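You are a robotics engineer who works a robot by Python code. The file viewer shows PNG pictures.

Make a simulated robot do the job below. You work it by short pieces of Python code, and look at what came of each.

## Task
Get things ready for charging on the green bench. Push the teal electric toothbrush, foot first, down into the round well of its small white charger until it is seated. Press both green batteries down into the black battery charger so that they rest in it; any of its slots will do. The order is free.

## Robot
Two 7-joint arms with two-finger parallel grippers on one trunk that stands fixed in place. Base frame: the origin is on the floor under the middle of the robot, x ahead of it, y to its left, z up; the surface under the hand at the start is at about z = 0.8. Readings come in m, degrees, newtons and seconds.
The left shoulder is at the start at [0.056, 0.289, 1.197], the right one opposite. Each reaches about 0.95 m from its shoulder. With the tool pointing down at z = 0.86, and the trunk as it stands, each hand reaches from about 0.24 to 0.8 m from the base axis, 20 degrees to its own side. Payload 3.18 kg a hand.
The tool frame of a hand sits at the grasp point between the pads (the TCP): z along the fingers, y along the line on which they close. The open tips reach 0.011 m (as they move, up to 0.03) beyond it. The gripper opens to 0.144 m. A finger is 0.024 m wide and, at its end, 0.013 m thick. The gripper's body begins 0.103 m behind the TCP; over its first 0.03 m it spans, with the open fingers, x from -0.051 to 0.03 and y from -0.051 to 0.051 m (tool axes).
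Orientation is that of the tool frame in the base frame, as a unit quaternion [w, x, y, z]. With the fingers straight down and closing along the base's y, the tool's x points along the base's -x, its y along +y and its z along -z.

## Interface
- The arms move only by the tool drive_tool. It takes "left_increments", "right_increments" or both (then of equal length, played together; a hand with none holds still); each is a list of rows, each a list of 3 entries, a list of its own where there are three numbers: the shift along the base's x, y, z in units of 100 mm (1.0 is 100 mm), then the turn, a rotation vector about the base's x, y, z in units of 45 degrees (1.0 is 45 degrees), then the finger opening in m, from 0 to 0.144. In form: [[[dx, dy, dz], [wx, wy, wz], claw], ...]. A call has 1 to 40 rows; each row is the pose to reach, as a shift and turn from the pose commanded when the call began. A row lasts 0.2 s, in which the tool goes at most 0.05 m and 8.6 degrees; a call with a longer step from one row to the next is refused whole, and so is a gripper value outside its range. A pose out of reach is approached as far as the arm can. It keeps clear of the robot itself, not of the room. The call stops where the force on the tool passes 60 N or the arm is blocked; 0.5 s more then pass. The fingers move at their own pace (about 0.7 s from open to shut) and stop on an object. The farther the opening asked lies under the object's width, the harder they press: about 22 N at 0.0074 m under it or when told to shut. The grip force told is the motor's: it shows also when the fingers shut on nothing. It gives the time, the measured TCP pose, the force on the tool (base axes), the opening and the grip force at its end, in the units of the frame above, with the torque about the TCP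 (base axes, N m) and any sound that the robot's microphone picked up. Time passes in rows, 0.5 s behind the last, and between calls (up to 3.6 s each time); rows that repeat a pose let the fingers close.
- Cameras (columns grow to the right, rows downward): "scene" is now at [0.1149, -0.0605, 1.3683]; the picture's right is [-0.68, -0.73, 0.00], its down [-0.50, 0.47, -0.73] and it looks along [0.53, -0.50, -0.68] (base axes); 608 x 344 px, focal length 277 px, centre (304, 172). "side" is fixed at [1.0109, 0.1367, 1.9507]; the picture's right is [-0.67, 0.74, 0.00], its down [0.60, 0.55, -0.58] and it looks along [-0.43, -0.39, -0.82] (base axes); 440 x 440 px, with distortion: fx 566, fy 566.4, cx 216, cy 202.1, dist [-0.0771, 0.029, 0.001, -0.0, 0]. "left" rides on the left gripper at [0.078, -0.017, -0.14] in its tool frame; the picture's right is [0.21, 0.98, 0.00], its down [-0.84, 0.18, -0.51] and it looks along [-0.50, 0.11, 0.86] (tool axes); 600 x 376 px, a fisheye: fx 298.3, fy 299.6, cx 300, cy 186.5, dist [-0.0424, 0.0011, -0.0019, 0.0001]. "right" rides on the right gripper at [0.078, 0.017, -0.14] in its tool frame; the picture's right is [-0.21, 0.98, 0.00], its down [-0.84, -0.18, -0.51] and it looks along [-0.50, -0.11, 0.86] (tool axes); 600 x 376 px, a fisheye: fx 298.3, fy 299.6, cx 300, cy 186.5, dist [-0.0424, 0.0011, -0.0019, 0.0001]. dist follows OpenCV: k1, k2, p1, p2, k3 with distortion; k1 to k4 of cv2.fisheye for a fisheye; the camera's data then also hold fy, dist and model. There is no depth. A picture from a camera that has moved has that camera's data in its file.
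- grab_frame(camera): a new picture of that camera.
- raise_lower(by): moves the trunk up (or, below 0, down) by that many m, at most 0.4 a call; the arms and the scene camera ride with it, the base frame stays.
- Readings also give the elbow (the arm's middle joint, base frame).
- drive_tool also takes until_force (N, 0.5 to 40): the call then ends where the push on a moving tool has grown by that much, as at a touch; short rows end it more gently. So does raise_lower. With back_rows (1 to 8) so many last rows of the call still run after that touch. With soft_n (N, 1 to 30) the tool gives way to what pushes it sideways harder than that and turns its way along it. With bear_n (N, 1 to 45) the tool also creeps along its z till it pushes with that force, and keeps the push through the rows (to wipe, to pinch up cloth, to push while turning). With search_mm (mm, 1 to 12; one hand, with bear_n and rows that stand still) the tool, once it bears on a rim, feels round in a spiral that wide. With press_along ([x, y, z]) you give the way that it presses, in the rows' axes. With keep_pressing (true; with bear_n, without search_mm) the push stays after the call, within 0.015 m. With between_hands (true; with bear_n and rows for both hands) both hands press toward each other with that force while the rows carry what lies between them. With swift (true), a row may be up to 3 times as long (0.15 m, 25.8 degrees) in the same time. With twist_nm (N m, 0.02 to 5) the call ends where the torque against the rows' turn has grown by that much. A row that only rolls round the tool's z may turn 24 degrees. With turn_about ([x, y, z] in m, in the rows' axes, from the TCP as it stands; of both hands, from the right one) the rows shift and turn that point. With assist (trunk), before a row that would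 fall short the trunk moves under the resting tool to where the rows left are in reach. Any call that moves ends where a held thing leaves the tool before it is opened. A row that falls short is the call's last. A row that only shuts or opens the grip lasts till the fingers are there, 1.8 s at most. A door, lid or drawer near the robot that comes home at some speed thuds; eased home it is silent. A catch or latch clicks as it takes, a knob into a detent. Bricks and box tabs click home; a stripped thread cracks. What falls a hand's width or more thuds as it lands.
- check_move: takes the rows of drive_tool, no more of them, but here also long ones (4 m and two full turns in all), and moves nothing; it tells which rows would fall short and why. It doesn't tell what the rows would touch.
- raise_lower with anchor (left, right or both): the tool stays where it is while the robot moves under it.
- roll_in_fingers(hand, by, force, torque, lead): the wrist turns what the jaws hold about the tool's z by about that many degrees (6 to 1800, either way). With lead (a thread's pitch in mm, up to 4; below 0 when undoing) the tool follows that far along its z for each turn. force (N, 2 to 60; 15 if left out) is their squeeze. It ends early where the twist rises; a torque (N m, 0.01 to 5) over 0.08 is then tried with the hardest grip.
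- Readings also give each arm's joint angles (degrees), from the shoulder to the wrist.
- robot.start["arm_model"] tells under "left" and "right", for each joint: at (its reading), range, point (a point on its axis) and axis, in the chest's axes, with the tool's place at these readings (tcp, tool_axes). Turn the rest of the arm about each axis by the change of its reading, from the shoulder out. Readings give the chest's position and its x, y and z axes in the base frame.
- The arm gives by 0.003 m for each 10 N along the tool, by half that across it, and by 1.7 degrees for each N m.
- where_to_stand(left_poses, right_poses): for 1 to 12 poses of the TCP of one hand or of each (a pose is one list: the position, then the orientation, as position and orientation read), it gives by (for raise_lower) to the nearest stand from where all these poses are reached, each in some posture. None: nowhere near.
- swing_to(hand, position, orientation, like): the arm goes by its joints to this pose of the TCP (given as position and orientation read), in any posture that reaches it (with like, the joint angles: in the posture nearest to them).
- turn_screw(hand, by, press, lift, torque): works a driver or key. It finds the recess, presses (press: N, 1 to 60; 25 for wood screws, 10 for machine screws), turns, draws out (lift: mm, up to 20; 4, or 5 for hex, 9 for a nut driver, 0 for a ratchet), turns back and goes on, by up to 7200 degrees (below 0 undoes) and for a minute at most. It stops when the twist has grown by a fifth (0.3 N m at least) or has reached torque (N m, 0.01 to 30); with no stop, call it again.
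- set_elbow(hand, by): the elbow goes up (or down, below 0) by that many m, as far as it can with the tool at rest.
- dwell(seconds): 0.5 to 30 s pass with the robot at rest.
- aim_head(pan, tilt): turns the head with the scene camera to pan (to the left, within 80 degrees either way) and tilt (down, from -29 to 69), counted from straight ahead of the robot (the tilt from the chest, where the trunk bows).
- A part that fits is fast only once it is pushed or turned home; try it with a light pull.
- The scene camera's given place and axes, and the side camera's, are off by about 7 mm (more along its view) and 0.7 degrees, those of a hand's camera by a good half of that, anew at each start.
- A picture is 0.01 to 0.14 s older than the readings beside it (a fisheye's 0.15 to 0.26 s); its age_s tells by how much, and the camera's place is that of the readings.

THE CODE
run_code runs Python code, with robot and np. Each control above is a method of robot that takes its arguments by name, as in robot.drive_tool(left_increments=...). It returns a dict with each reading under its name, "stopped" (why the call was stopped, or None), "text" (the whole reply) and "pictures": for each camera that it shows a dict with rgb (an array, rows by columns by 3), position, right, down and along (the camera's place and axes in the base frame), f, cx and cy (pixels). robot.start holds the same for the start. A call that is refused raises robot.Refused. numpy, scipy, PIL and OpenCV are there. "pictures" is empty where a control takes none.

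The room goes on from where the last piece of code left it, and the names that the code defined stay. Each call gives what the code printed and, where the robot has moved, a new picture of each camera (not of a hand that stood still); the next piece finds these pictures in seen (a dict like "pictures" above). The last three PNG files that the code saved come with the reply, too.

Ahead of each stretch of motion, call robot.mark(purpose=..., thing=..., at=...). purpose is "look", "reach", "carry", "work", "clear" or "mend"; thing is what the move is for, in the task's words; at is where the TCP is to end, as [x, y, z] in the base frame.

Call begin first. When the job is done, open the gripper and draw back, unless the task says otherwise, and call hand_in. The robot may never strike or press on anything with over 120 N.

Request:
begin()

```text
The code runs in /workdir/runs/start0.
t: 0.0
left_position: [0.4187, -0.0036, 1.1356]
left_orientation: [0.0, -0.001, 1.0, -0.001]
left_ft_force: [1.0, -1.1, -0.9]
left_torque: [0.02, -0.01, 0.02]
left_gripper_width: 0.1436
left_grasp_force: 0.0
left_joint angles: [113.4, 11.0, -83.5, 98.8, -107.6, 119.2, -129.9]
left_elbow: [0.3945, 0.3289, 1.3362]
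right_position: [0.4214, -0.5409, 1.1075]
right_orientation: [-0.001, 0.0, 1.0, 0.0]
right_ft_force: [-0.2, 0.6, 0.2]
right_torque: [0.05, -0.01, 0.0]
right_gripper_width: 0.1436
right_grasp_force: 0.1
right_joint angles: [92.9, -13.1, 65.0, 105.9, 18.8, 150.9, 22.5]
right_elbow: [0.4184, -0.234, 1.2183]
trunk travel left (down, up): [-0.277, 0.092]
chest position: [0.0366, -0.0003, 1.1975]
chest axes: [[0.9995, 0.0004, -0.0305], [-0.0004, 1.0, 0.0], [0.0305, 0.0, 0.9995]]
head pan, tilt: [-43.1, 43.1]
at 0 s; pictures: scene, right, left, side
```

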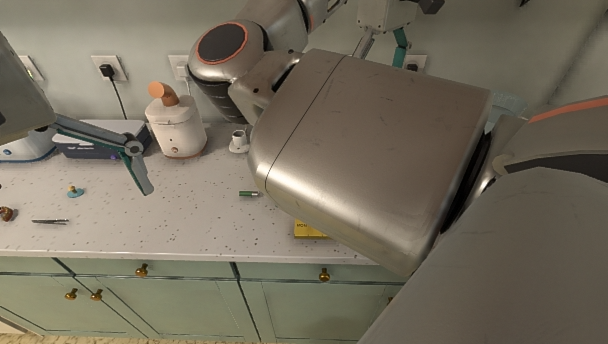

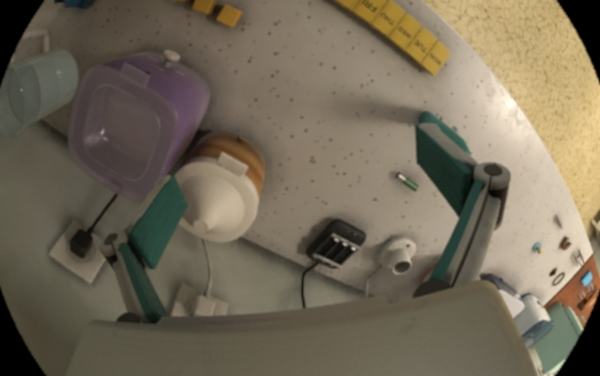

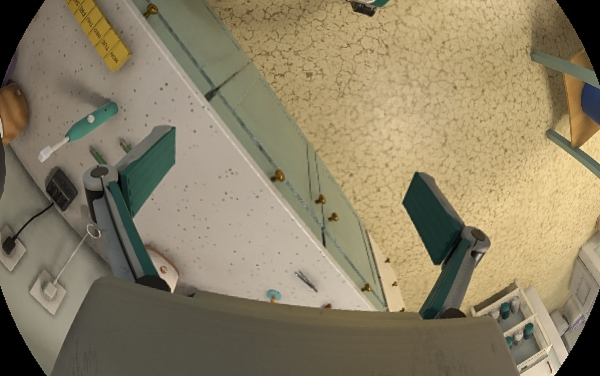

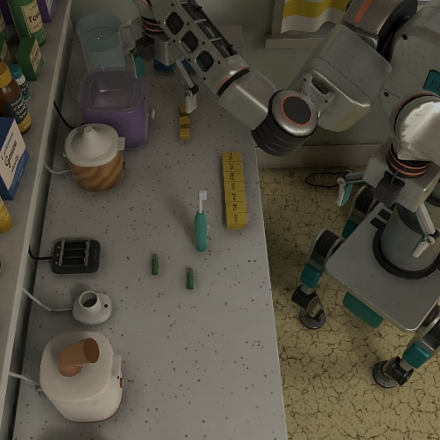

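```python
import cv2, pprint
from PIL import Image
st=robot.start
print(st.keys())
for k,p in st['pictures'].items():
    print(k,{a:(b if a!='rgb' else b.shape) for a,b in p.items()})
pprint.pprint(st['arm_model'])
def save(p,name,box=None,s=3):
    im=p['rgb']
    if box: im=im[box[1]:box[3],box[0]:box[2]]
    im=cv2.resize(np.ascontiguousarray(im),None,fx=s,fy=s,interpolation=cv2.INTER_CUBIC)
    Image.fromarray(im).save(name)
P0=st['pictures']
save(P0['side'],'a.png',(20,150,260,350),5)
save(P0['right'],'b.png',(280,80,500,310),5)
save(P0['left'],'c.png',(0,70,200,270),5)
```

```text
dict_keys(['stopped', 'text', 't', 'left_position', 'left_orientation', 'left_ft_force', 'left_torque', 'left_gripper_width', 'left_grasp_force', 'left_joint angles', 'left_elbow', 'right_position', 'right_orientation', 'right_ft_force', 'right_torque', 'right_gripper_width', 'right_grasp_force', 'right_joint angles', 'right_elbow', 'trunk travel left (down, up)', 'chest position', 'chest axes', 'head pan, tilt', 'pictures', 'arm_model'])
scene {'position': array([ 0.1149, -0.0605,  1.3683]), 'right': array([-0.6825, -0.7309,  0.    ]), 'down': array([-0.4992,  0.4662, -0.7304]), 'along': array([ 0.5338, -0.4985, -0.683 ]), 'f': 276.6, 'cx': 304.0, 'cy': 172.0, 'age_s': 0.04, 'rgb': (344, 608, 3)}
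right {'position': array([ 0.3443, -0.5232,  1.2462]), 'right': array([ 0.2066,  0.9784, -0.0031]), 'down': array([ 0.844 , -0.1766,  0.5064]), 'along': array([ 0.495 , -0.1074, -0.8623]), 'f': 298.3, 'cx': 300.0, 'cy': 186.5, 'fy': 299.6, 'dist': array([-0.0424,  0.0011, -0.0019,  0.0001]), 'model': 'fisheye', 'age_s': 0.225, 'rgb': (376, 600, 3)}
left {'position': array([ 0.3416, -0.0202,  1.2744]), 'right': array([-2.13e-01,  9.77e-01, -2.00e-04]), 'down': array([0.8426, 0.1838, 0.5063]), 'along': array([ 0.4947,  0.1077, -0.8624]), 'f': 298.3, 'cx': 300.0, 'cy': 186.5, 'fy': 299.6, 'dist': array([-0.0424,  0.0011, -0.0019,  0.0001]), 'model': 'fisheye', 'age_s': 0.171, 'rgb': (376, 600, 3)}
side {'position': array([1.0109, 0.1367, 1.9507]), 'right': array([-0.6739,  0.7388,  0.    ]), 'down': array([ 0.6032,  0.5502, -0.5774]), 'along': array([-0.4266, -0.3891, -0.8165]), 'f': 566.0, 'cx': 216.0, 'cy': 202.1, 'fy': 566.4, 'dist': array([-0.0771,  0.029 ,  0.001 , -0.    ,  0.    ]), 'model': 'radial', 'age_s': 0.018, 'rgb': (440, 440, 3)}
{'left': {'at': [113.42, 10.99, -83.55, 98.83, -107.58, 119.18, -129.87],
          'axis': [[0.0, -1.0, 0.0],
                   [-0.3975, 0.0, 0.9176],
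                   [-0.9008, -0.1907, -0.3902],
                   [0.4146, -0.1103, -0.9033],
                   [0.0106, 0.9931, -0.1165],
                   [0.648, 0.5576, 0.5189],
                   [-0.0297, 0.0013, 0.9996]],
          'point': [[0.02, 0.2156, 0.0],
                    [0.02, 0.2886, 0.0],
                    [0.1184, 0.3094, 0.0426],
                    [0.3519, 0.3275, 0.1476],
                    [0.3793, 0.2219, 0.173],
                    [0.3768, -0.005, 0.1996],
                    [0.3785, -0.0051, 0.1447]],
          'range': [[-66.0, 170.0],
                    [-23.0, 147.0],
                    [-147.0, 147.0],
                    [2.0, 144.0],
                    [-164.0, 164.0],
                    [-164.0, 164.0],
                    [-172.0, 172.0]],
          'slides': [False, False, False, False, False, False, False],
          'tcp': [0.3843, -0.0054, -0.0512],
          'tool_axes': [[-0.9996, -0.0027, -0.0297],
                        [-0.0027, 1.0, -0.0014],
                        [0.0297, -0.0013, -0.9996]]},
 'right': {'at': [92.94, -13.11, 65.0, 105.92, 18.81, 150.85, 22.53],
           'axis': [[0.0, -1.0, 0.0],
                    [0.0512, 0.0, -0.9987],
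                    [0.9727, 0.2268, 0.0499],
                    [0.1422, -0.4116, -0.9002],
                    [-0.0903, -0.911, 0.4023],
                    [0.3466, -0.7998, -0.4901],
                    [0.0294, -0.0001, -0.9996]],
           'point': [[0.02, -0.2156, 0.0],
                     [0.02, -0.2886, 0.0],
                     [0.1262, -0.2638, 0.0054],
                     [0.3798, -0.2337, 0.0317],
                     [0.4009, -0.3324, 0.0802],
                     [0.3803, -0.5405, 0.1721],
                     [0.3819, -0.5405, 0.1171]],
           'range': [[-66.0, 170.0],
                     [-23.0, 147.0],
                     [-147.0, 147.0],
                     [2.0, 144.0],
                     [-164.0, 164.0],
                     [-164.0, 164.0],
                     [-172.0, 172.0]],
           'slides': [False, False, False, False, False, False, False],
           'tcp': [0.3877, -0.5405, -0.0788],
           'tool_axes': [[-0.9996, -0.0003, -0.0294],
                         [-0.0003, 1.0, -0.0001],
                         [0.0294, -0.0001, -0.9996]]}}
at 0 s; pictures: a.png, b.png, c.png
```

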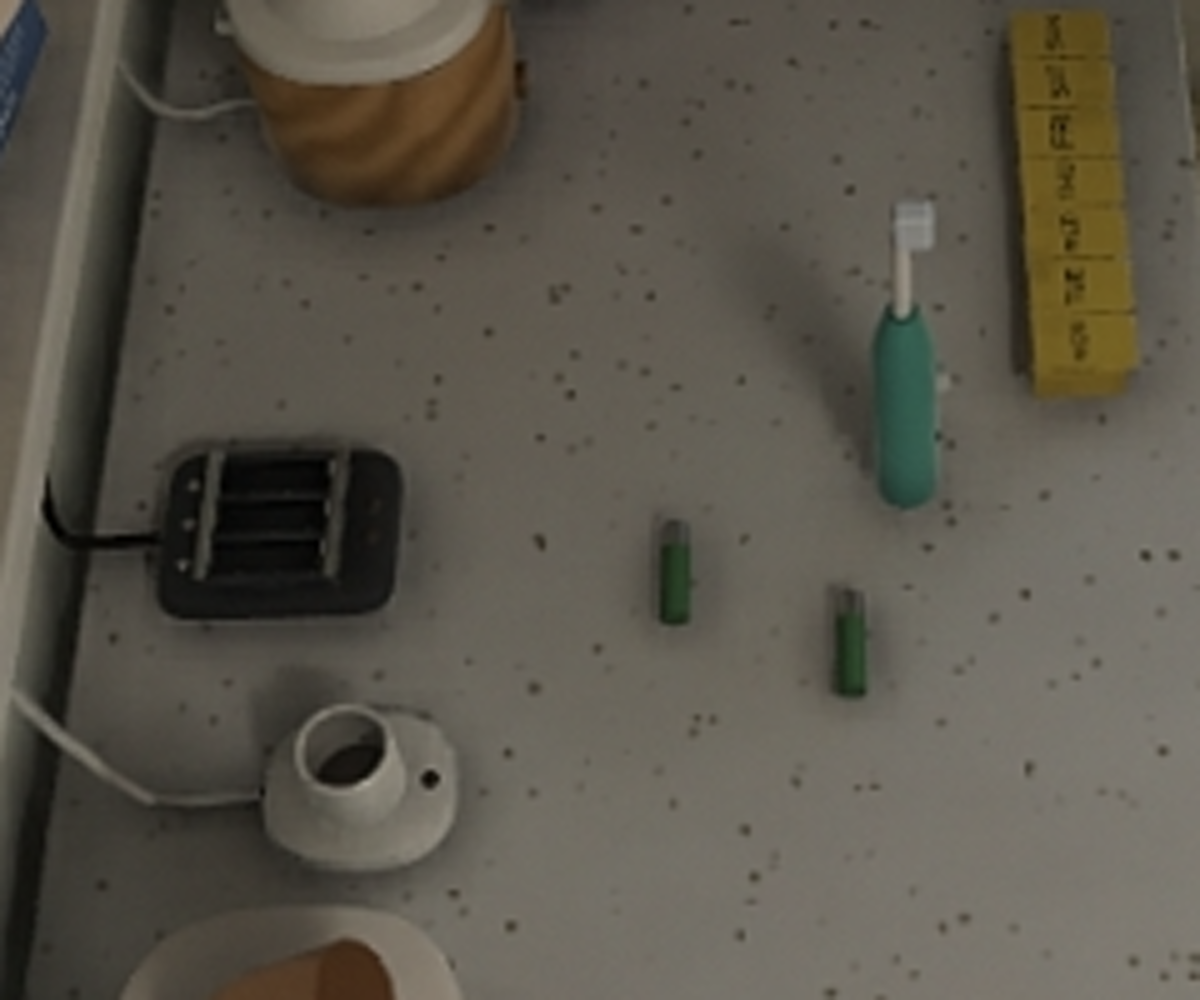

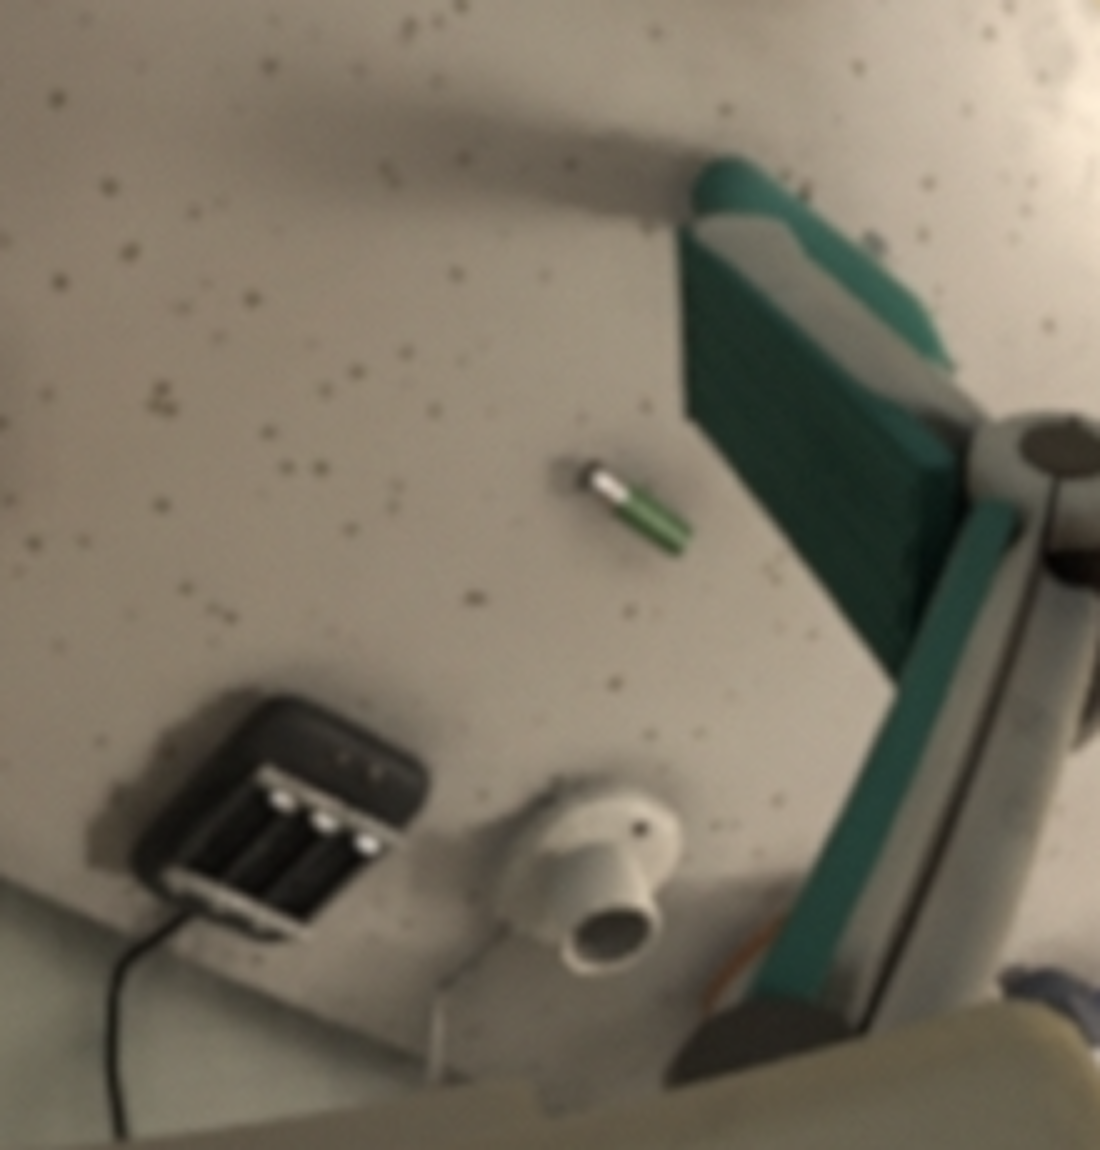

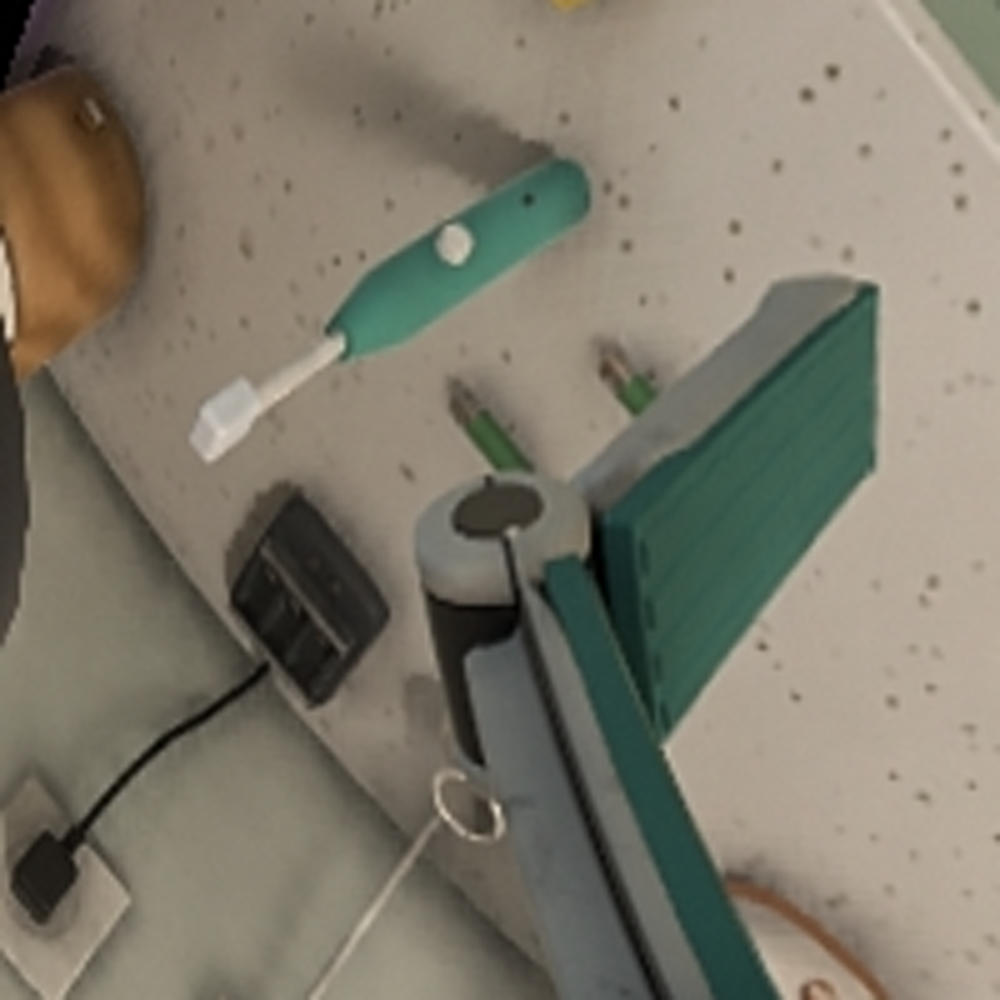

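```python
from scipy.spatial.transform import Rotation as Rot
from scipy.optimize import least_squares
np.set_printoptions(precision=4,suppress=True)
def K(p): return np.array([[p['f'],0,p['cx']],[0,p.get('fy',p['f']),p['cy']],[0,0,1.]])
def Rc(p): return np.array([p['right'],p['down'],p['along']],float)
def ray(p,uv):
    pt=np.array(uv,float).reshape(1,1,2)
    m=p.get('model')
    if m=='fisheye': n=cv2.fisheye.undistortPoints(pt,K(p),np.array(p['dist'],float))[0,0]
    elif m=='radial': n=cv2.undistortPoints(pt,K(p),np.array(p['dist'],float))[0,0]
    else: n=np.array([(uv[0]-p['cx'])/p['f'],(uv[1]-p['cy'])/p['f']])
    d=Rc(p).T@np.array([n[0],n[1],1]); return np.array(p['position'],float),d/np.linalg.norm(d)
def proj(p,X):
    X=np.atleast_2d(np.array(X,float)); c=(X-p['position'])@Rc(p).T
    m=p.get('model')
    if m=='fisheye':
        r=np.hypot(c[:,0],c[:,1]); th=np.arctan2(r,c[:,2]); k=p['dist']
        td=th*(1+k[0]*th**2+k[1]*th**4+k[2]*th**6+k[3]*th**8)
        n=c[:,:2]*(td/np.maximum(r,1e-12))[:,None]
    elif m=='radial':
        x=c[:,0]/c[:,2];y=c[:,1]/c[:,2];r2=x*x+y*y;k=p['dist']
        g=1+k[0]*r2+k[1]*r2**2+k[4]*r2**3
        n=np.c_[x*g+2*k[2]*x*y+k[3]*(r2+2*x*x),y*g+k[2]*(r2+2*y*y)+2*k[3]*x*y]
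    else: n=c[:,:2]/c[:,2:]
    return np.c_[n[:,0]*p['f']+p['cx'],n[:,1]*p.get('fy',p['f'])+p['cy']]
def onz(p,uv,z):
    o,d=ray(p,uv); return o+d*(z-o[2])/d[2]
def tri(obs):
    A=np.zeros((3,3));b=np.zeros(3)
    for p,uv in obs:
        o,d=ray(p,uv);M=np.eye(3)-np.outer(d,d);A+=M;b+=M@o
    X=np.linalg.solve(A,b)
    return X,[np.round(proj(p,X)[0]-uv,1) for p,uv in obs]
def cp(x,y,box,s): return ((x+.5)/s-.5+box[0],(y+.5)/s-.5+box[1])
S=lambda x,y:(P0['side'],cp(x,y,(20,150),5))
Rr=lambda x,y:(P0['right'],cp(x,y,(280,80),5))
L=lambda x,y:(P0['left'],cp(x,y,(0,70),5))
print('speck',tri([S(540,542),Rr(475,598),L(407,472)]))
print('speck2',tri([S(557,294),Rr(163,400),L(246,243)]))
print('bat1 +',tri([S(677,522),Rr(590,470),L(455,383)]))
print('bat1 -',tri([S(675,618),Rr(686,545)]))
print('bat2 +',tri([S(850,592),L(607,350)]))
print('well top',tri([S(343,747),Rr(611,938),L(468,805)]))
print('led',tri([S(431,777),Rr(640,828)]))
print('brush tip',tri([S(912,205),L(203,445)]))
print('brush neck',tri([S(902,315),L(340,343)]))
print('button',tri([S(942,381),L(454,244)]))
print('foot',tri([S(907,482),L(562,192),Rr(728,190)]))
save(P0['scene'],'a.png',(130,60,350,260),5)
save(P0['side'],'b.png',None,2.5)
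save(P0['right'],'c.png',None,2)
```

```text
speck (array([ 0.6628, -0.4542,  0.7955]), [array([2.1, 0.5]), array([-1.8,  2.7]), array([ 0.2, -0.5])])
speck2 (array([ 0.5612, -0.5529,  0.7959]), [array([1.9, 0.2]), array([-1.9,  3.1]), array([ 0.5, -0.6])])
bat1 + (array([ 0.6123, -0.4109,  0.802 ]), [array([2.8, 0.2]), array([-2.7,  2.3]), array([0.2, 0.6])])
bat1 - (array([ 0.6499, -0.3743,  0.8048]), [array([2.5, 0.3]), array([-2.1,  2.4])])
bat2 + (array([ 0.587 , -0.3312,  0.7957]), [array([0.4, 0.7]), array([-0.8, -0.2])])
well top (array([ 0.8049, -0.4141,  0.8465]), [array([2.5, 1.5]), array([-1.6,  2.1]), array([-0.6, -0.4])])
led (array([ 0.7801, -0.3935,  0.8114]), [array([2.5, 0.7]), array([-1.9,  2. ])])
brush tip (array([ 0.5225, -0.3468,  1.0158]), [array([0.3, 1.3]), array([-1.6, -0.4])])
brush neck (array([ 0.5265, -0.3515,  0.9385]), [array([0.1, 0.4]), array([-0.5, -0.1])])
button (array([ 0.5131, -0.3413,  0.8819]), [array([0.1, 0.3]), array([-0.3, -0.1])])
foot (array([ 0.5215, -0.3504,  0.7951]), [array([2.3, 0. ]), array([ 0.1, -0.9]), array([-1.7,  3.4])])
at 0 s; pictures: a.png, b.png, c.png
```

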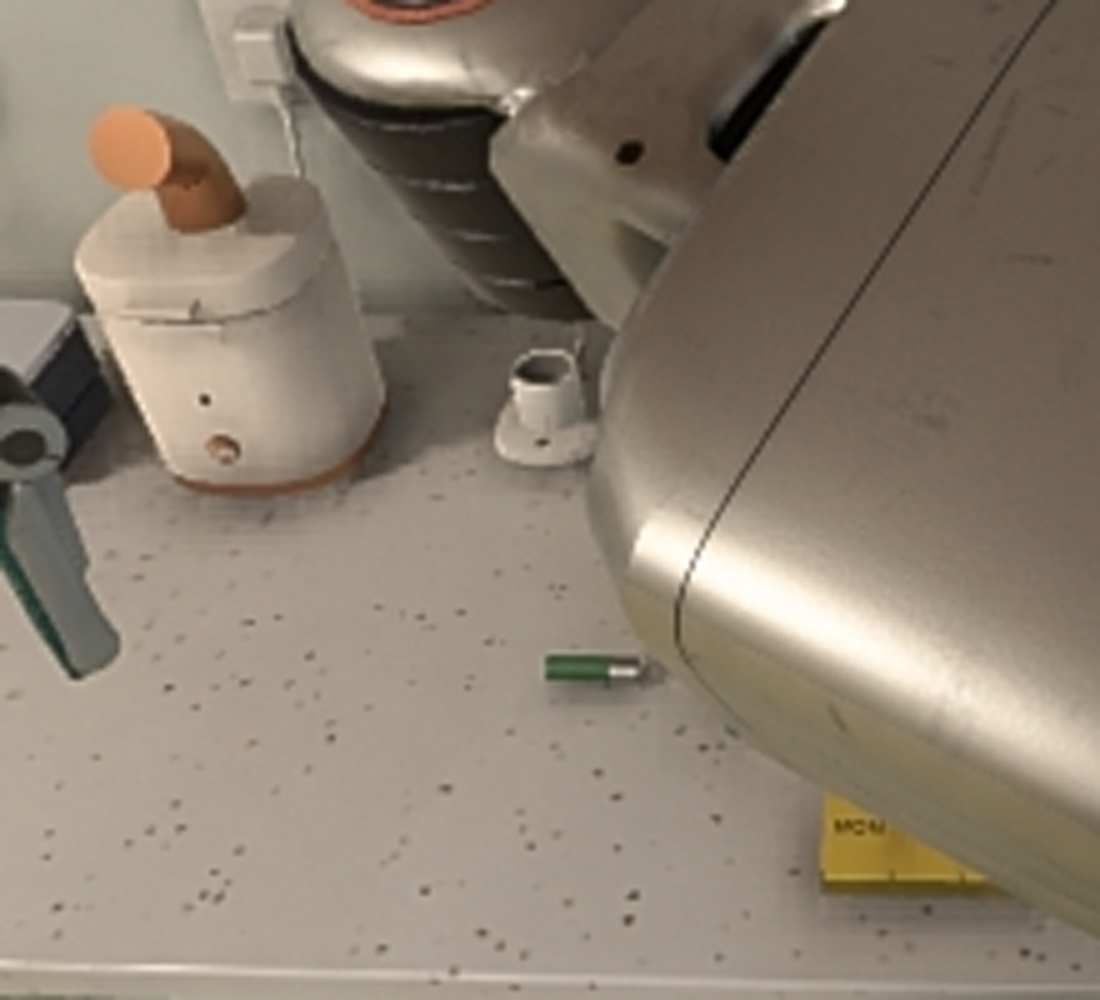

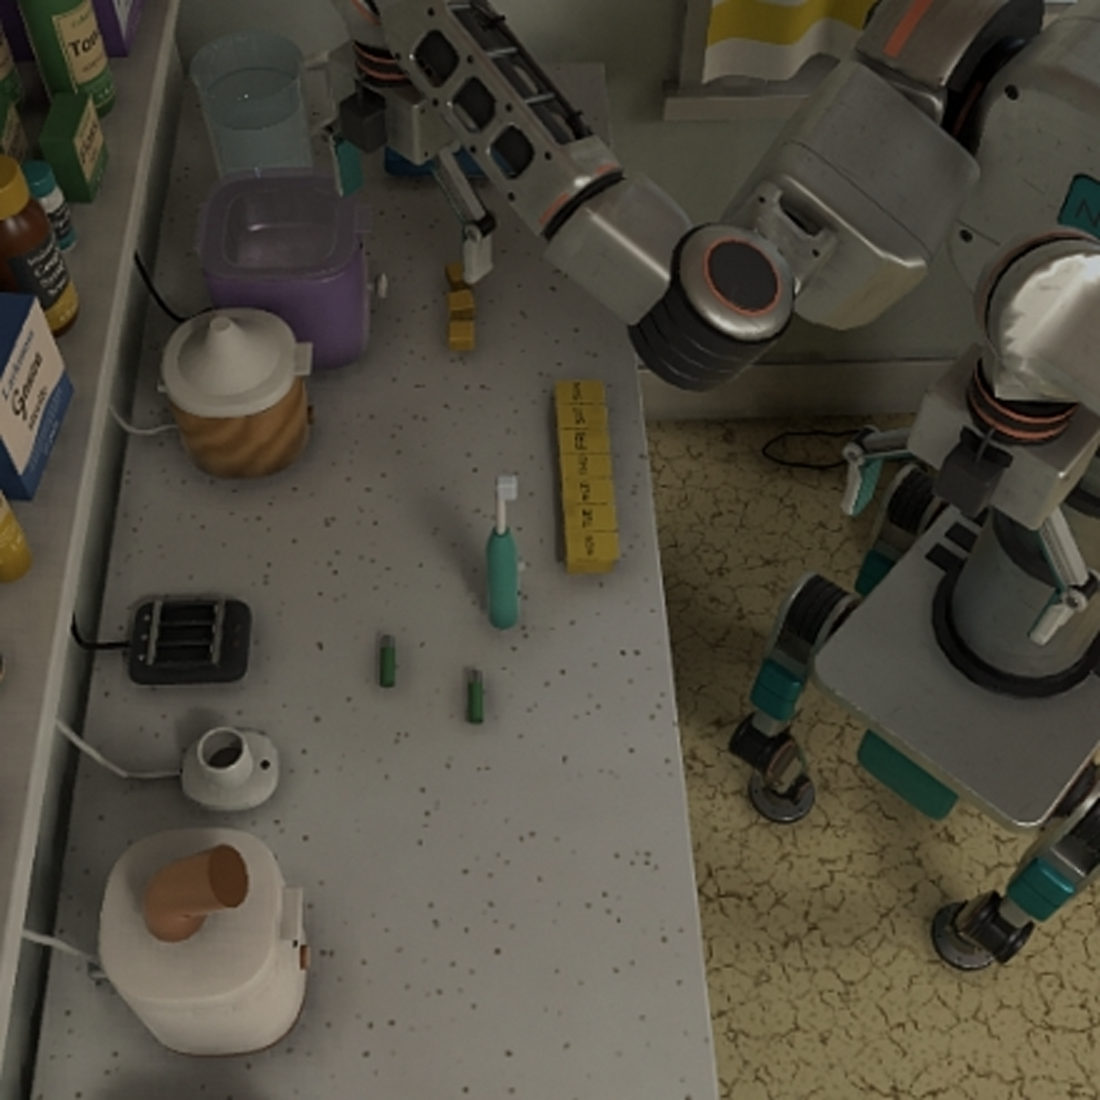

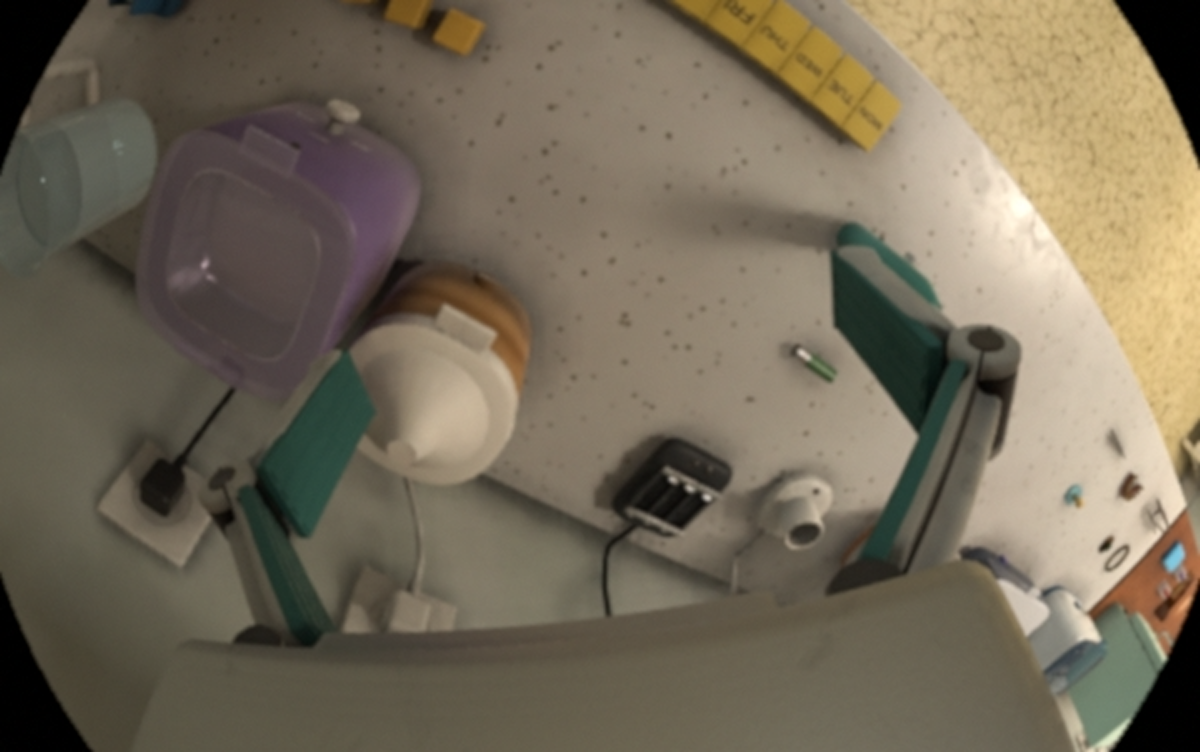

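```python
ZB=0.795
Sd=lambda x,y:cp(x,y,(0,0),2.5)
e1=onz(P0['side'],Sd(640,370),ZB);e2=onz(P0['side'],Sd(718,1090),ZB);print('front edge',e1,e2,np.degrees(np.arctan2(*(e2-e1)[1::-1])))
w1=onz(P0['side'],Sd(138,400),ZB);w2=onz(P0['side'],Sd(35,1090),ZB);print('wall',w1,w2,np.degrees(np.arctan2(*(w2-w1)[1::-1])))
a=np.radians(-43.1);U=np.array([np.cos(a),np.sin(a),0]);V=np.array([-np.sin(a),np.cos(a),0]);Z=np.array([0,0,1.])
uv=lambda X:np.array([X@U,X@V,X[2]])
print(uv(e1),uv(w1))
for z in [1.1,1.2,1.3,1.4,1.5]:
    X=onz(P0['side'],Sd(72,620),z);print('shelf',uv(X),proj(P0['scene'],X))
print('chg contacts', tri([S(331,467),Rr(283,800)]),tri([S(323,548),Rr(367,844)]))
def Rtool(az,pitch,flip=False):
    az=np.radians(az);p=np.radians(pitch)
    h=np.array([np.cos(az),np.sin(az),0]);z=h*np.cos(p)-Z*np.sin(p);y=np.cross(Z,h)
    if flip:y=-y
    return np.c_[np.cross(y,z),y,z]
def q(Rm):
    x=Rot.from_matrix(Rm).as_quat();return [float(x[3]),float(x[0]),float(x[1]),float(x[2])]
def Rq(w): return Rot.from_quat([w[1],w[2],w[3],w[0]]).as_matrix()
def pose(p,Rm): return [float(v) for v in p]+q(Rm)
for name,ps in {'brush':[pose([0.523,-0.35,0.89],Rtool(-30,45)),pose([0.805,-0.414,0.9],Rtool(-30,45))],
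  'chg90':[pose([0.75,-0.505,0.85],Rtool(-43,90))],'chg80':[pose([0.75,-0.505,0.85],Rtool(-43,80))],'chg70':[pose([0.745,-0.5,0.85],Rtool(-43,70))],'chg60':[pose([0.74,-0.495,0.85],Rtool(-43,60))]}.items():
    print(name,robot.where_to_stand(right_poses=ps)['text'])
```

```text
front edge [ 0.203  -0.4558  0.795 ] [0.7265 0.065  0.795 ] 44.85176579085942
wall [ 0.5937 -0.8237  0.795 ] [ 1.0905 -0.3293  0.795 ] 44.85980829855579
[ 0.4597 -0.1941  0.795 ] [ 0.9963 -0.1958  0.795 ]
shelf [0.9331 0.2624 1.1   ] [[222.7579  44.6888]]
shelf [0.8992 0.3245 1.2   ] [[186.4009   6.9918]]
shelf [0.8653 0.3865 1.3   ] [[138.5306 -42.6428]]
shelf [0.8314 0.4486 1.4   ] [[  72.6493 -110.9524]]
shelf [0.7975 0.5107 1.5   ] [[ -23.7634 -210.9186]]
chg contacts (array([ 0.7123, -0.5374,  0.8288]), [array([2.1, 0.9]), array([-2.,  2.])]) (array([ 0.7425, -0.5082,  0.8278]), [array([1.9, 0.8]), array([-1.8,  1.7])])
brush by: 0.0
chg90 by: -0.2
chg80 by: -0.2
chg70 by: -0.2
chg60 by: -0.1
at 0 s; pictures: scene, side
```

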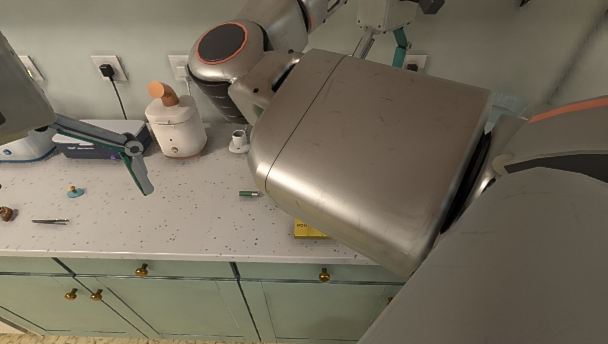

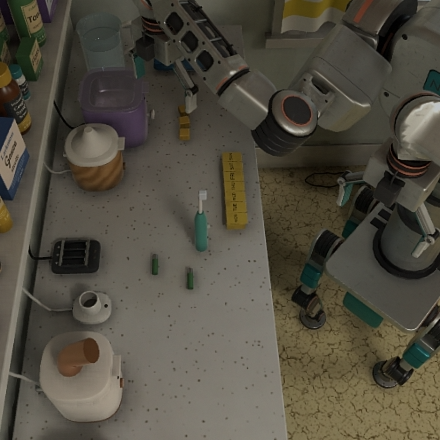

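```python
a=np.radians(-45);U=np.array([np.cos(a),np.sin(a),0]);V=np.array([-np.sin(a),np.cos(a),0])
from scipy.spatial.transform import Slerp
from math import comb
cmd={'p':np.array(st['right_position'],float),'R':Rq(st['right_orientation']),'g':0.144}
def bez(C,t):
    n=len(C)-1;return sum(comb(n,i)*np.outer((1-t)**(n-i)*t**i,C[i]) for i in range(n+1))
def plan(ctrl,R1,g1,n=None,vmax=0.035,wmax=7.0,rfrac=(0,1),gfrac=(0,1)):
    C=[cmd['p']]+[np.array(c,float) for c in ctrl]
    t=np.linspace(0,1,400);B=bez(C,t);s=np.r_[0,np.cumsum(np.linalg.norm(np.diff(B,axis=0),axis=1))]
    Ltot=s[-1]; s=s/Ltot if Ltot>1e-9 else t
    rv=Rot.from_matrix(R1@cmd['R'].T).as_rotvec()
    for N in ([n] if n else range(2,41)):
        k=np.arange(1,N+1)/N; e=0.35*k+0.65*(0.5-0.5*np.cos(np.pi*k))
        Pp=np.c_[[np.interp(e,s,B[:,i]) for i in range(3)]].T
        fr=np.clip((e-rfrac[0])/(rfrac[1]-rfrac[0]),0,1);fg=np.clip((e-gfrac[0])/(gfrac[1]-gfrac[0]),0,1)
        dp=np.linalg.norm(np.diff(np.r_[[cmd['p']],Pp],axis=0),axis=1).max();dw=np.degrees(np.linalg.norm(rv))*np.diff(np.r_[0,fr]).max()
        if dp<=vmax and dw<=wmax:break
    return [(Pp[i],Rot.from_rotvec(rv*fr[i]).as_matrix()@cmd['R'],cmd['g']+(g1-cmd['g'])*fg[i]) for i in range(N)]
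def rows(path):
    return [[((p-cmd['p'])*10).tolist(),(Rot.from_matrix(Rm@cmd['R'].T).as_rotvec()/(np.pi/4)).tolist(),float(np.clip(g,0,0.144))] for p,Rm,g in path]
LOG=[]
def go(path,**kw):
    global last
    r=robot.drive_tool(right_increments=rows(path),**kw);last=r
    if r['stopped'] or any(k in kw for k in('bear_n','soft_n')):
        cmd.update(p=np.array(r['right_position'],float),R=Rq(r['right_orientation']),g=path[-1][2])
    else: cmd.update(p=path[-1][0].copy(),R=path[-1][1].copy(),g=path[-1][2])
    print('\n'.join(l for l in r['text'].split('\n') if not l.startswith(('left','head'))));LOG.append(r);return r
TB=np.array([0.523,-0.350,0.885]);RB=Rtool(-35,45)
pre=TB+np.array([-0.052,0.0365,0.075])
path=plan([[0.43,-0.42,1.115],[0.44,-0.285,1.11],pre],RB,0.085,gfrac=(0,0.6))
for p,Rm,g in path:
    pts=np.array([p+Rm@[x,sg*(g/2+y),z] for x in(-.012,.012) for sg in(-1,1) for y in(0,.02) for z in(.03,0,-.03,-.06)])
    d=np.hypot(np.linalg.norm(pts[:,:2]-TB[:2],axis=1),np.maximum(pts[:,2]-1.02,0)).min();print(p,round(g,3),round(d,3))
print(robot.check_move(right_increments=rows(path))['text'])
```

```text
[ 0.4222 -0.5298  1.1081] 0.141 0.137
[ 0.4234 -0.5135  1.1089] 0.136 0.126
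[ 0.425  -0.4922  1.1095] 0.13 0.113
[ 0.427  -0.4666  1.1094] 0.122 0.099
[ 0.4296 -0.4378  1.1078] 0.114 0.086
[ 0.4329 -0.4069  1.1034] 0.104 0.076
[ 0.4371 -0.3758  1.0946] 0.095 0.071
[ 0.4424 -0.3474  1.0796] 0.085 0.065
[ 0.4487 -0.326   1.0577] 0.085 0.063
[ 0.4551 -0.3142  1.0322] 0.085 0.065
[ 0.4608 -0.31    1.0076] 0.085 0.06
[ 0.4654 -0.31    0.9867] 0.085 0.057
[ 0.4688 -0.3117  0.9707] 0.085 0.055
[ 0.471  -0.3135  0.96  ] 0.085 0.054
right hand would fall short: row 2, 3, 4, 5, 6, 7, 8, 9, 10, 11, 12, 13, 14 (row 2: the arm would meet the robot's body; short by 0.015 m and 3.0 degrees; another posture of the arm reaches the last pose; with assist the robot looks for a place from which the rows are in reach)
at 0 s; pictures: scene, side
```

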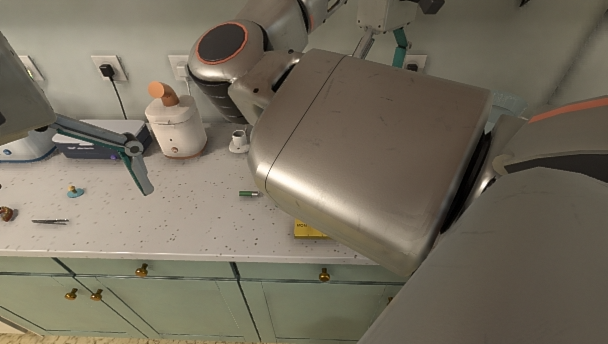

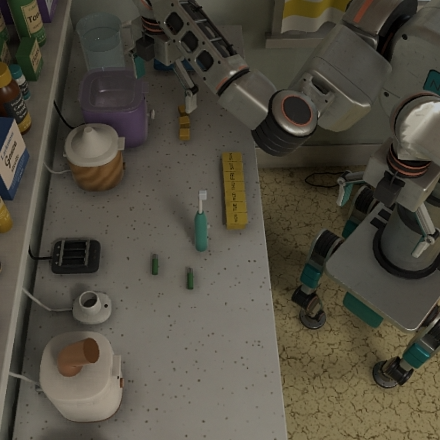

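```python
AM=st['arm_model']['right']
CH={'p':np.array(st['chest position']),'R':np.array(st['chest axes']).T}
def fk(j,ch=None):
    ch=ch or CH
    Rm=np.eye(3);t=np.zeros(3);pts=[]
    for i in range(7):
        p=np.array(AM['point'][i]);pts.append(Rm@p+t)
        Ri=Rot.from_rotvec(np.array(AM['axis'][i])/np.linalg.norm(AM['axis'][i])*np.radians(j[i]-AM['at'][i])).as_matrix()
        t=Rm@(p-Ri@p)+t;Rm=Rm@Ri
    tcp=Rm@np.array(AM['tcp'])+t;Rt=Rm@np.array(AM['tool_axes']).T
    return ch['R']@tcp+ch['p'],ch['R']@Rt,np.array(pts)@ch['R'].T+ch['p']
print(fk(AM['at']))
rng=np.array(AM['range'])
def ik(p,Rm,j0,ch=None,w=1e-4):
    def f(j):
        a,b,_=fk(j,ch);return np.r_[(a-p),0.3*Rot.from_matrix(b@Rm.T).as_rotvec(),w*np.radians(j-j0)]
    r=least_squares(f,np.clip(j0,rng[:,0]+.1,rng[:,1]-.1),bounds=(rng[:,0],rng[:,1]),max_nfev=60);return r.x,np.linalg.norm(r.fun[:6])
rs=np.random.RandomState(0)
for fl in (False,True):
    print('flip',fl)
    sol=[]
    for i in range(40):
        j,e=ik(pre,Rtool(-35,45,fl),rs.uniform(rng[:,0],rng[:,1]))
        if e<2e-3: sol.append(j)
    for j in sorted(sol,key=lambda j:j[1]): print(np.round(j),fk(j)[2][3])
```

```text
(array([ 0.4219, -0.5406,  1.1069]), array([[-1.    , -0.0007, -0.0011],
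       [-0.0007,  1.    , -0.0001],
       [ 0.0011, -0.0001, -1.    ]]), array([[ 0.0567, -0.2159,  1.1969],
       [ 0.0567, -0.2889,  1.1969],
       [ 0.163 , -0.264 ,  1.199 ],
       [ 0.4173, -0.2338,  1.2176],
       [ 0.4399, -0.3325,  1.2654],
       [ 0.4222, -0.5406,  1.3579],
       [ 0.4221, -0.5406,  1.3029]]))
flip False
[   9.  -22.   -8.  142.   -3. -128.   52.] [ 0.1319 -0.1462  0.8691]
[  10.  -21.   -8.  142.   -0. -131.   55.] [ 0.1341 -0.1566  0.8652]
[  10.  -18.   -9.  142.    3. -134.   58.] [ 0.1367 -0.1691  0.8612]
[  10.  -17.  -10.  142.    5. -135.   60.] [ 0.1384 -0.1766  0.859 ]
[  11.  -14.  -11.  142.   10. -140.   67.] [ 0.1433 -0.1974  0.8539]
[ 11. -13. -12. 142.  81. 142. 138.] [ 0.1443 -0.2016  0.8531]
[ 12. -10. -13. 142.  79. 145. 137.] [ 0.1481 -0.2168  0.8506]
[  12.   -9.  -13.  142.   18. -147.   76.] [ 0.1499 -0.2239  0.8497]
[  12.   -9.  -13.  142.   18. -148.   76.] [ 0.15   -0.2243  0.8496]
[  13.   -5.  -15.  142.   26. -154.   85.] [ 0.156  -0.2463  0.8479]
[  14.   -1.  -17.  142.   38. -164.   98.] [ 0.1637 -0.2731  0.8479]
[ 132.   26. -147.  142. -152.   93.  -56.] [ 0.3298 -0.4326  1.3924]
[ 131.   27. -146.  142. -152.   94.  -57.] [ 0.3301 -0.4363  1.3892]
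[ 127.   31. -142.  142. -156.  101.  -64.] [ 0.3319 -0.4623  1.3633]
[ 120.   38. -133.  142. -164.  112.  -75.] [ 0.3318 -0.4957  1.3196]
[ 120.   38. -133.  142. -164.  112.  -75.] [ 0.3317 -0.497   1.3175]
[ 120.   38. -133.  142. -164.  112.  -75.] [ 0.3317 -0.497   1.3174]
[ 120.   38. -133.  142. -164.  112.  -75.] [ 0.3317 -0.4971  1.3173]
[  73.   50.  -84.  142.  142.  164. -140.] [ 0.3025 -0.5478  1.1192]
[  74.   50.  -84.  142.  142.  164. -140.] [ 0.3025 -0.5478  1.1195]
[  85.   50.  -96.  142.  160.  149. -120.] [ 0.3122 -0.5478  1.1634]
[  83.   50.  -94.  142.  158.  151. -123.] [ 0.3107 -0.5483  1.1557]
[  77.   50.  -87.  142.  148.  159. -134.] [ 0.3053 -0.5484  1.1313]
flip True
[  9. -23.  -7. 142.  86. 127. -40.] [ 0.1313 -0.1428  0.8704]
[   9.  -23.   -8.  142.   -3. -127. -129.] [ 0.1314 -0.143   0.8704]
[ 10. -18.  -9. 142.  84. 134. -40.] [ 0.1369 -0.1693  0.8611]
[  10.  -17.  -10.  142.    5. -136. -119.] [ 0.139  -0.179   0.8584]
[ 11. -12. -12. 142.  80. 143. -42.] [ 0.146  -0.2083  0.8519]
[ 14.  -1. -17. 142.  69. 164. -50.] [ 0.1638 -0.2731  0.848 ]
[ 119.   38. -133.  142. -164.  112.  104.] [ 0.3317 -0.4971  1.3173]
[ 119.   38. -133.  142. -164.  112.  104.] [ 0.3317 -0.4971  1.3173]
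[ 110.   44. -123.  142.   93. -123.   -2.] [ 0.3283 -0.5225  1.2686]
[ 88.  50. -99. 142. 164. 146.  65.] [ 0.3146 -0.5468  1.1755]
[  87.   50.  -98.  142.  101. -147.    2.] [ 0.3135 -0.5473  1.1695]
[  86.   50.  -97.  142.  102. -148.    2.] [ 0.3129 -0.5476  1.1668]
[  86.   50.  -97.  142.  102. -148.    2.] [ 0.3128 -0.5476  1.1663]
[ 73.  50. -84. 142. 142. 164.  40.] [ 0.3025 -0.5478  1.1192]
[  76.   50.  -87.  142.  108. -160.    6.] [ 0.3049 -0.5483  1.1292]
[ 82.  50. -93. 142. 156. 153.  55.] [ 0.3097 -0.5484  1.1509]
[  79.   50.  -89.  142.  106. -157.    5.] [ 0.307  -0.5486  1.1385]
[ -56.  145.   42.  142.   87. -106.   -2.] [ 0.3322 -0.4779  1.3447]
[ -54.  147.   40.  142.   87. -104.   -2.] [ 0.3321 -0.4715  1.3527]
[ -54.  147.   40.  142.   87. -103.   -2.] [ 0.3321 -0.4702  1.3542]
[ -54.  147.   40.  142.   87. -103.   -2.] [ 0.3321 -0.4702  1.3542]
[ -54.  147.   40.  142.   87. -103.   -2.] [ 0.3321 -0.4702  1.3542]
[ -54.  147.   40.  142.   87. -103.   -2.] [ 0.3321 -0.4702  1.3543]
[ -54.  147.   40.  142. -158.  103.  114.] [ 0.3321 -0.4702  1.3543]
at 0 s; pictures: none, as the robot has not moved
```

```python
def fam(p,Rm,n=30,ch=None):
    sol=[]
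    for i in range(n):
        j0=rs.uniform(rng[:,0],rng[:,1]);j0[0]=rs.uniform(0,130);j0[1]=rs.uniform(-20,60)
        j,e=ik(np.array(p),Rm,j0,ch)
        if e<2e-3 and j[1]<90: sol.append(j)
    out=[]
    for j in sorted(sol,key=lambda j:(j[5]>0,j[2])):
        if not out or np.abs(j-out[-1]).max()>12: out.append(j);print('  ',np.round(j),fk(j,ch)[2][3])
for nm,p,Rm in [('brush',TB,Rtool(-30,45)),('well',[0.805,-0.414,0.90],Rtool(-30,45)),('chg',[0.737,-0.532,0.86],Rtool(-45,70)),('bat lean from +v',[0.638,-0.386,0.83],Rtool(-135,70)),('bat lean from -v',[0.624,-0.40,0.83],Rtool(45,70))]:
    print(nm);fam(p,Rm)
for pt in (90,80,75,70,65,60,55,50):
    Rm=Rtool(-45,pt);print(pt,robot.where_to_stand(right_poses=[pose(np.array([0.745,-0.54,0.825])-0.025*Rm[:,2],Rm)])['text'])
```

```text
brush
   [ 109.   46. -137.  132.   65.  -99.  161.] [ 0.3211 -0.5343  1.2547]
   [  80.   56. -103.  132.   66. -116.  150.] [ 0.2774 -0.5753  1.1446]
   [  46.   54.  -65.  132.   63. -128.  138.] [ 0.2312 -0.5682  1.0388]
   [  25.   43.  -39.  132.   56. -134.  124.] [ 0.1898 -0.5245  0.9514]
   [  13.   26.  -21.  132.   41. -133.  101.] [ 0.1497 -0.4371  0.8762]
   [   8.    9.  -10.  132.   26. -126.   78.] [ 0.1267 -0.3416  0.8422]
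   [   6.   -4.   -3.  132.   14. -118.   59.] [ 0.1176 -0.2613  0.8377]
   [   7.  -20.    6.  132.    1. -106.   38.] [ 0.1181 -0.1663  0.8582]
   [  7.   5.  -8. 132. 116. 124. 166.] [ 0.1229 -0.3166  0.8387]
   [  7. -23.   7. 132. 114. 103. 150.] [ 0.1194 -0.1503  0.8647]
well
   [  94.   35. -116.   71.   69.  -66.  106.] [ 0.3727 -0.4723  1.1982]
   [ 55.  27. -41.  71.  40. -91.  81.] [ 0.3387 -0.4381  1.019 ]
   [ 48.  14. -14.  71.  21. -92.  64.] [ 0.3336 -0.3663  0.9715]
   [ 47.   1.   5.  71.   5. -88.  49.] [ 0.3357 -0.2984  0.9612]
   [ 48.  -7.  17.  71.  -6. -83.  39.] [ 0.3398 -0.255   0.9685]
   [ 58. -22.  47.  71. -31. -68.  17.] [ 0.3559 -0.1717  1.023 ]
   [102. -23. 132.  71. -90. -18. -20.] [ 0.3993 -0.1691  1.2386]
   [ 106.  -19.  140.   71. -103.  -12.  -17.] [ 0.4022 -0.1876  1.2587]
   [ 108.  -17.  145.   71. -116.   -8.  -10.] [ 0.4036 -0.1999  1.2692]
   [ 108.   24. -147.   71. -126.   48.  -93.] [ 0.3898 -0.421   1.2681]
   [ 101.   31. -128.   71. -139.   59. -103.] [ 0.3795 -0.4572  1.2277]
   [  54.   26.  -38.   71.  164.   91. -155.] [ 0.3379 -0.4325  1.0131]
   [  47.   12.  -12.   71.  145.   92. -172.] [ 0.3335 -0.3596  0.9693]
   [ 48.  -6.  15.  71. 127.  84. 172.] [ 0.339  -0.2614  0.9667]
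   [ 55. -20.  41.  71. 115.  71. 161.] [ 0.3522 -0.1847  1.0091]
chg
   [ 101.   36. -135.   53.  120.  -63.   79.] [ 0.3647 -0.4833  1.2248]
   [ 86.  42. -98.  53.  99. -80.  85.] [ 0.3478 -0.5072  1.164 ]
   [  59.   30.  -28.   53.   61. -107.   79.] [ 0.3426 -0.4601  1.0471]
   [  56.   19.   -3.   53.   39. -112.   70.] [ 0.3535 -0.4083  1.0205]
   [ 69.  -5.  58.  53. -28. -93.  34.] [ 0.3986 -0.2816  1.0685]
   [ 75.  -8.  73.  53. -44. -85.  27.] [ 0.408  -0.2667  1.0991]
   [ 92.  -7. 113.  53. -89. -61.  18.] [ 0.4215 -0.2709  1.1894]
   [ 105.   32. -147.   53.  -81.   57. -135.] [ 0.3722 -0.4674  1.2421]
   [  98.   38. -128.   53. -102.   66. -135.] [ 0.3605 -0.4912  1.2131]
   [  89.   41. -104.   53. -122.   77. -139.] [ 0.3499 -0.5057  1.174 ]
   [  83.   42.  -92.   53. -132.   83. -142.] [ 0.3457 -0.508   1.1528]
   [ 63.  -0.  41.  53. 108. 102. 161.] [ 0.3862 -0.3081  1.0403]
   [ 80.  -9.  85.  53.  79.  78. 159.] [ 0.4142 -0.2611  1.1269]
   [ 87.  -9. 101.  53.  68.  68. 162.] [ 0.4195 -0.2628  1.1625]
   [ 97.  -5. 123.  53.  49.  56. 169.] [ 0.4217 -0.2816  1.2102]
bat lean from +v
   [  64.   23.  -48.   52.  103. -149. -148.] [ 0.3716 -0.4069  1.0541]
   [  58.   15.  -26.   52.   92. -164. -145.] [ 0.3672 -0.3704  1.0225]
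   [  56.   -2.   12.   52.   39. -157. -172.] [ 0.3692 -0.2817  1.0078]
   [  67.  -18.   57.   52.  -33. -123.  150.] [ 0.3854 -0.2002  1.0643]
   [ 88. -21. 109.  52. -92. -93. 137.] [ 0.4066 -0.1887  1.1648]
   [  94.  -18.  125.   52. -109.  -86.  139.] [ 0.4117 -0.2025  1.1937]
   [ 101.   18. -147.   52.  -80.   90.  -52.] [ 0.4084 -0.3831  1.2277]
   [  91.   26. -116.   52. -115.  106.  -54.] [ 0.3961 -0.423   1.1785]
   [  73.   27.  -74.   52. -163.  132.  -71.] [ 0.3794 -0.4292  1.0987]
   [ 65.  23. -50.  52. 164. 148. -88.] [ 0.3721 -0.4092  1.0571]
   [  57.   -5.   19.   52.   79.  152. -127.] [ 0.371  -0.2657  1.0121]
   [  70.  -20.   65.   52.   57.  118. -114.] [ 0.3886 -0.193   1.0779]
   [  78.  -22.   85.   52.   47.  106. -107.] [ 0.397  -0.183   1.1167]
   [ 88. -21. 108.  52.  33.  93. -99.] [ 0.4062 -0.1881  1.1631]
   [100. -12. 144.  52.   3.  79. -81.] [ 0.4165 -0.2321  1.2255]
bat lean from -v
   [ 112.   48. -146.   87.  132.  -40.  -19.] [ 0.3041 -0.5496  1.2627]
   [  98.   57. -121.   87.  117.  -54.   -7.] [ 0.2798 -0.5781  1.2062]
   [  87.   59. -104.   87.  112.  -62.   -3.] [ 0.2684 -0.5856  1.172 ]
   [ 42.  49. -34.  87.  97. -99.   6.] [ 0.2412 -0.5499  1.0199]
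   [  35.   36.  -14.   87.   92. -117.    7.] [ 0.2442 -0.497   0.9624]
   [  52.  -15.   52.   87.   27. -140.  -36.] [ 0.3439 -0.2183  0.9825]
   [ 109.   -9.  139.   87.  -75.  -65. -102.] [ 0.4101 -0.2517  1.2819]
   [ 102.   55. -127.   87.  -86.   50.  145.] [ 0.285  -0.5732  1.22  ]
   [  51.   55.  -51.   87. -131.   88.  133.] [ 0.2448 -0.5721  1.063 ]
   [ 33.  21.   4.  87. 164. 135.  86.] [ 0.2596 -0.4222  0.9239]
   [ 35.  11.  15.  87. 143. 145.  68.] [ 0.2758 -0.3683  0.9155]
   [ 45.  -8.  39.  87. 107. 148.  40.] [ 0.3216 -0.2574  0.9473]
   [ 65. -22.  73.  87.  91. 124.  34.] [ 0.3734 -0.1823  1.0492]
   [ 87. -22. 104.  87.  83.  98.  35.] [ 0.4032 -0.1792  1.1604]
   [113.  -4. 147.  87.  65.  56.  46.] [ 0.4057 -0.2822  1.3048]
90 by: -0.2
80 by: -0.2
75 by: -0.2
70 by: -0.2
65 by: -0.2
60 by: -0.2
55 by: -0.1
50 by: -0.1
at 0 s; pictures: scene, side
```

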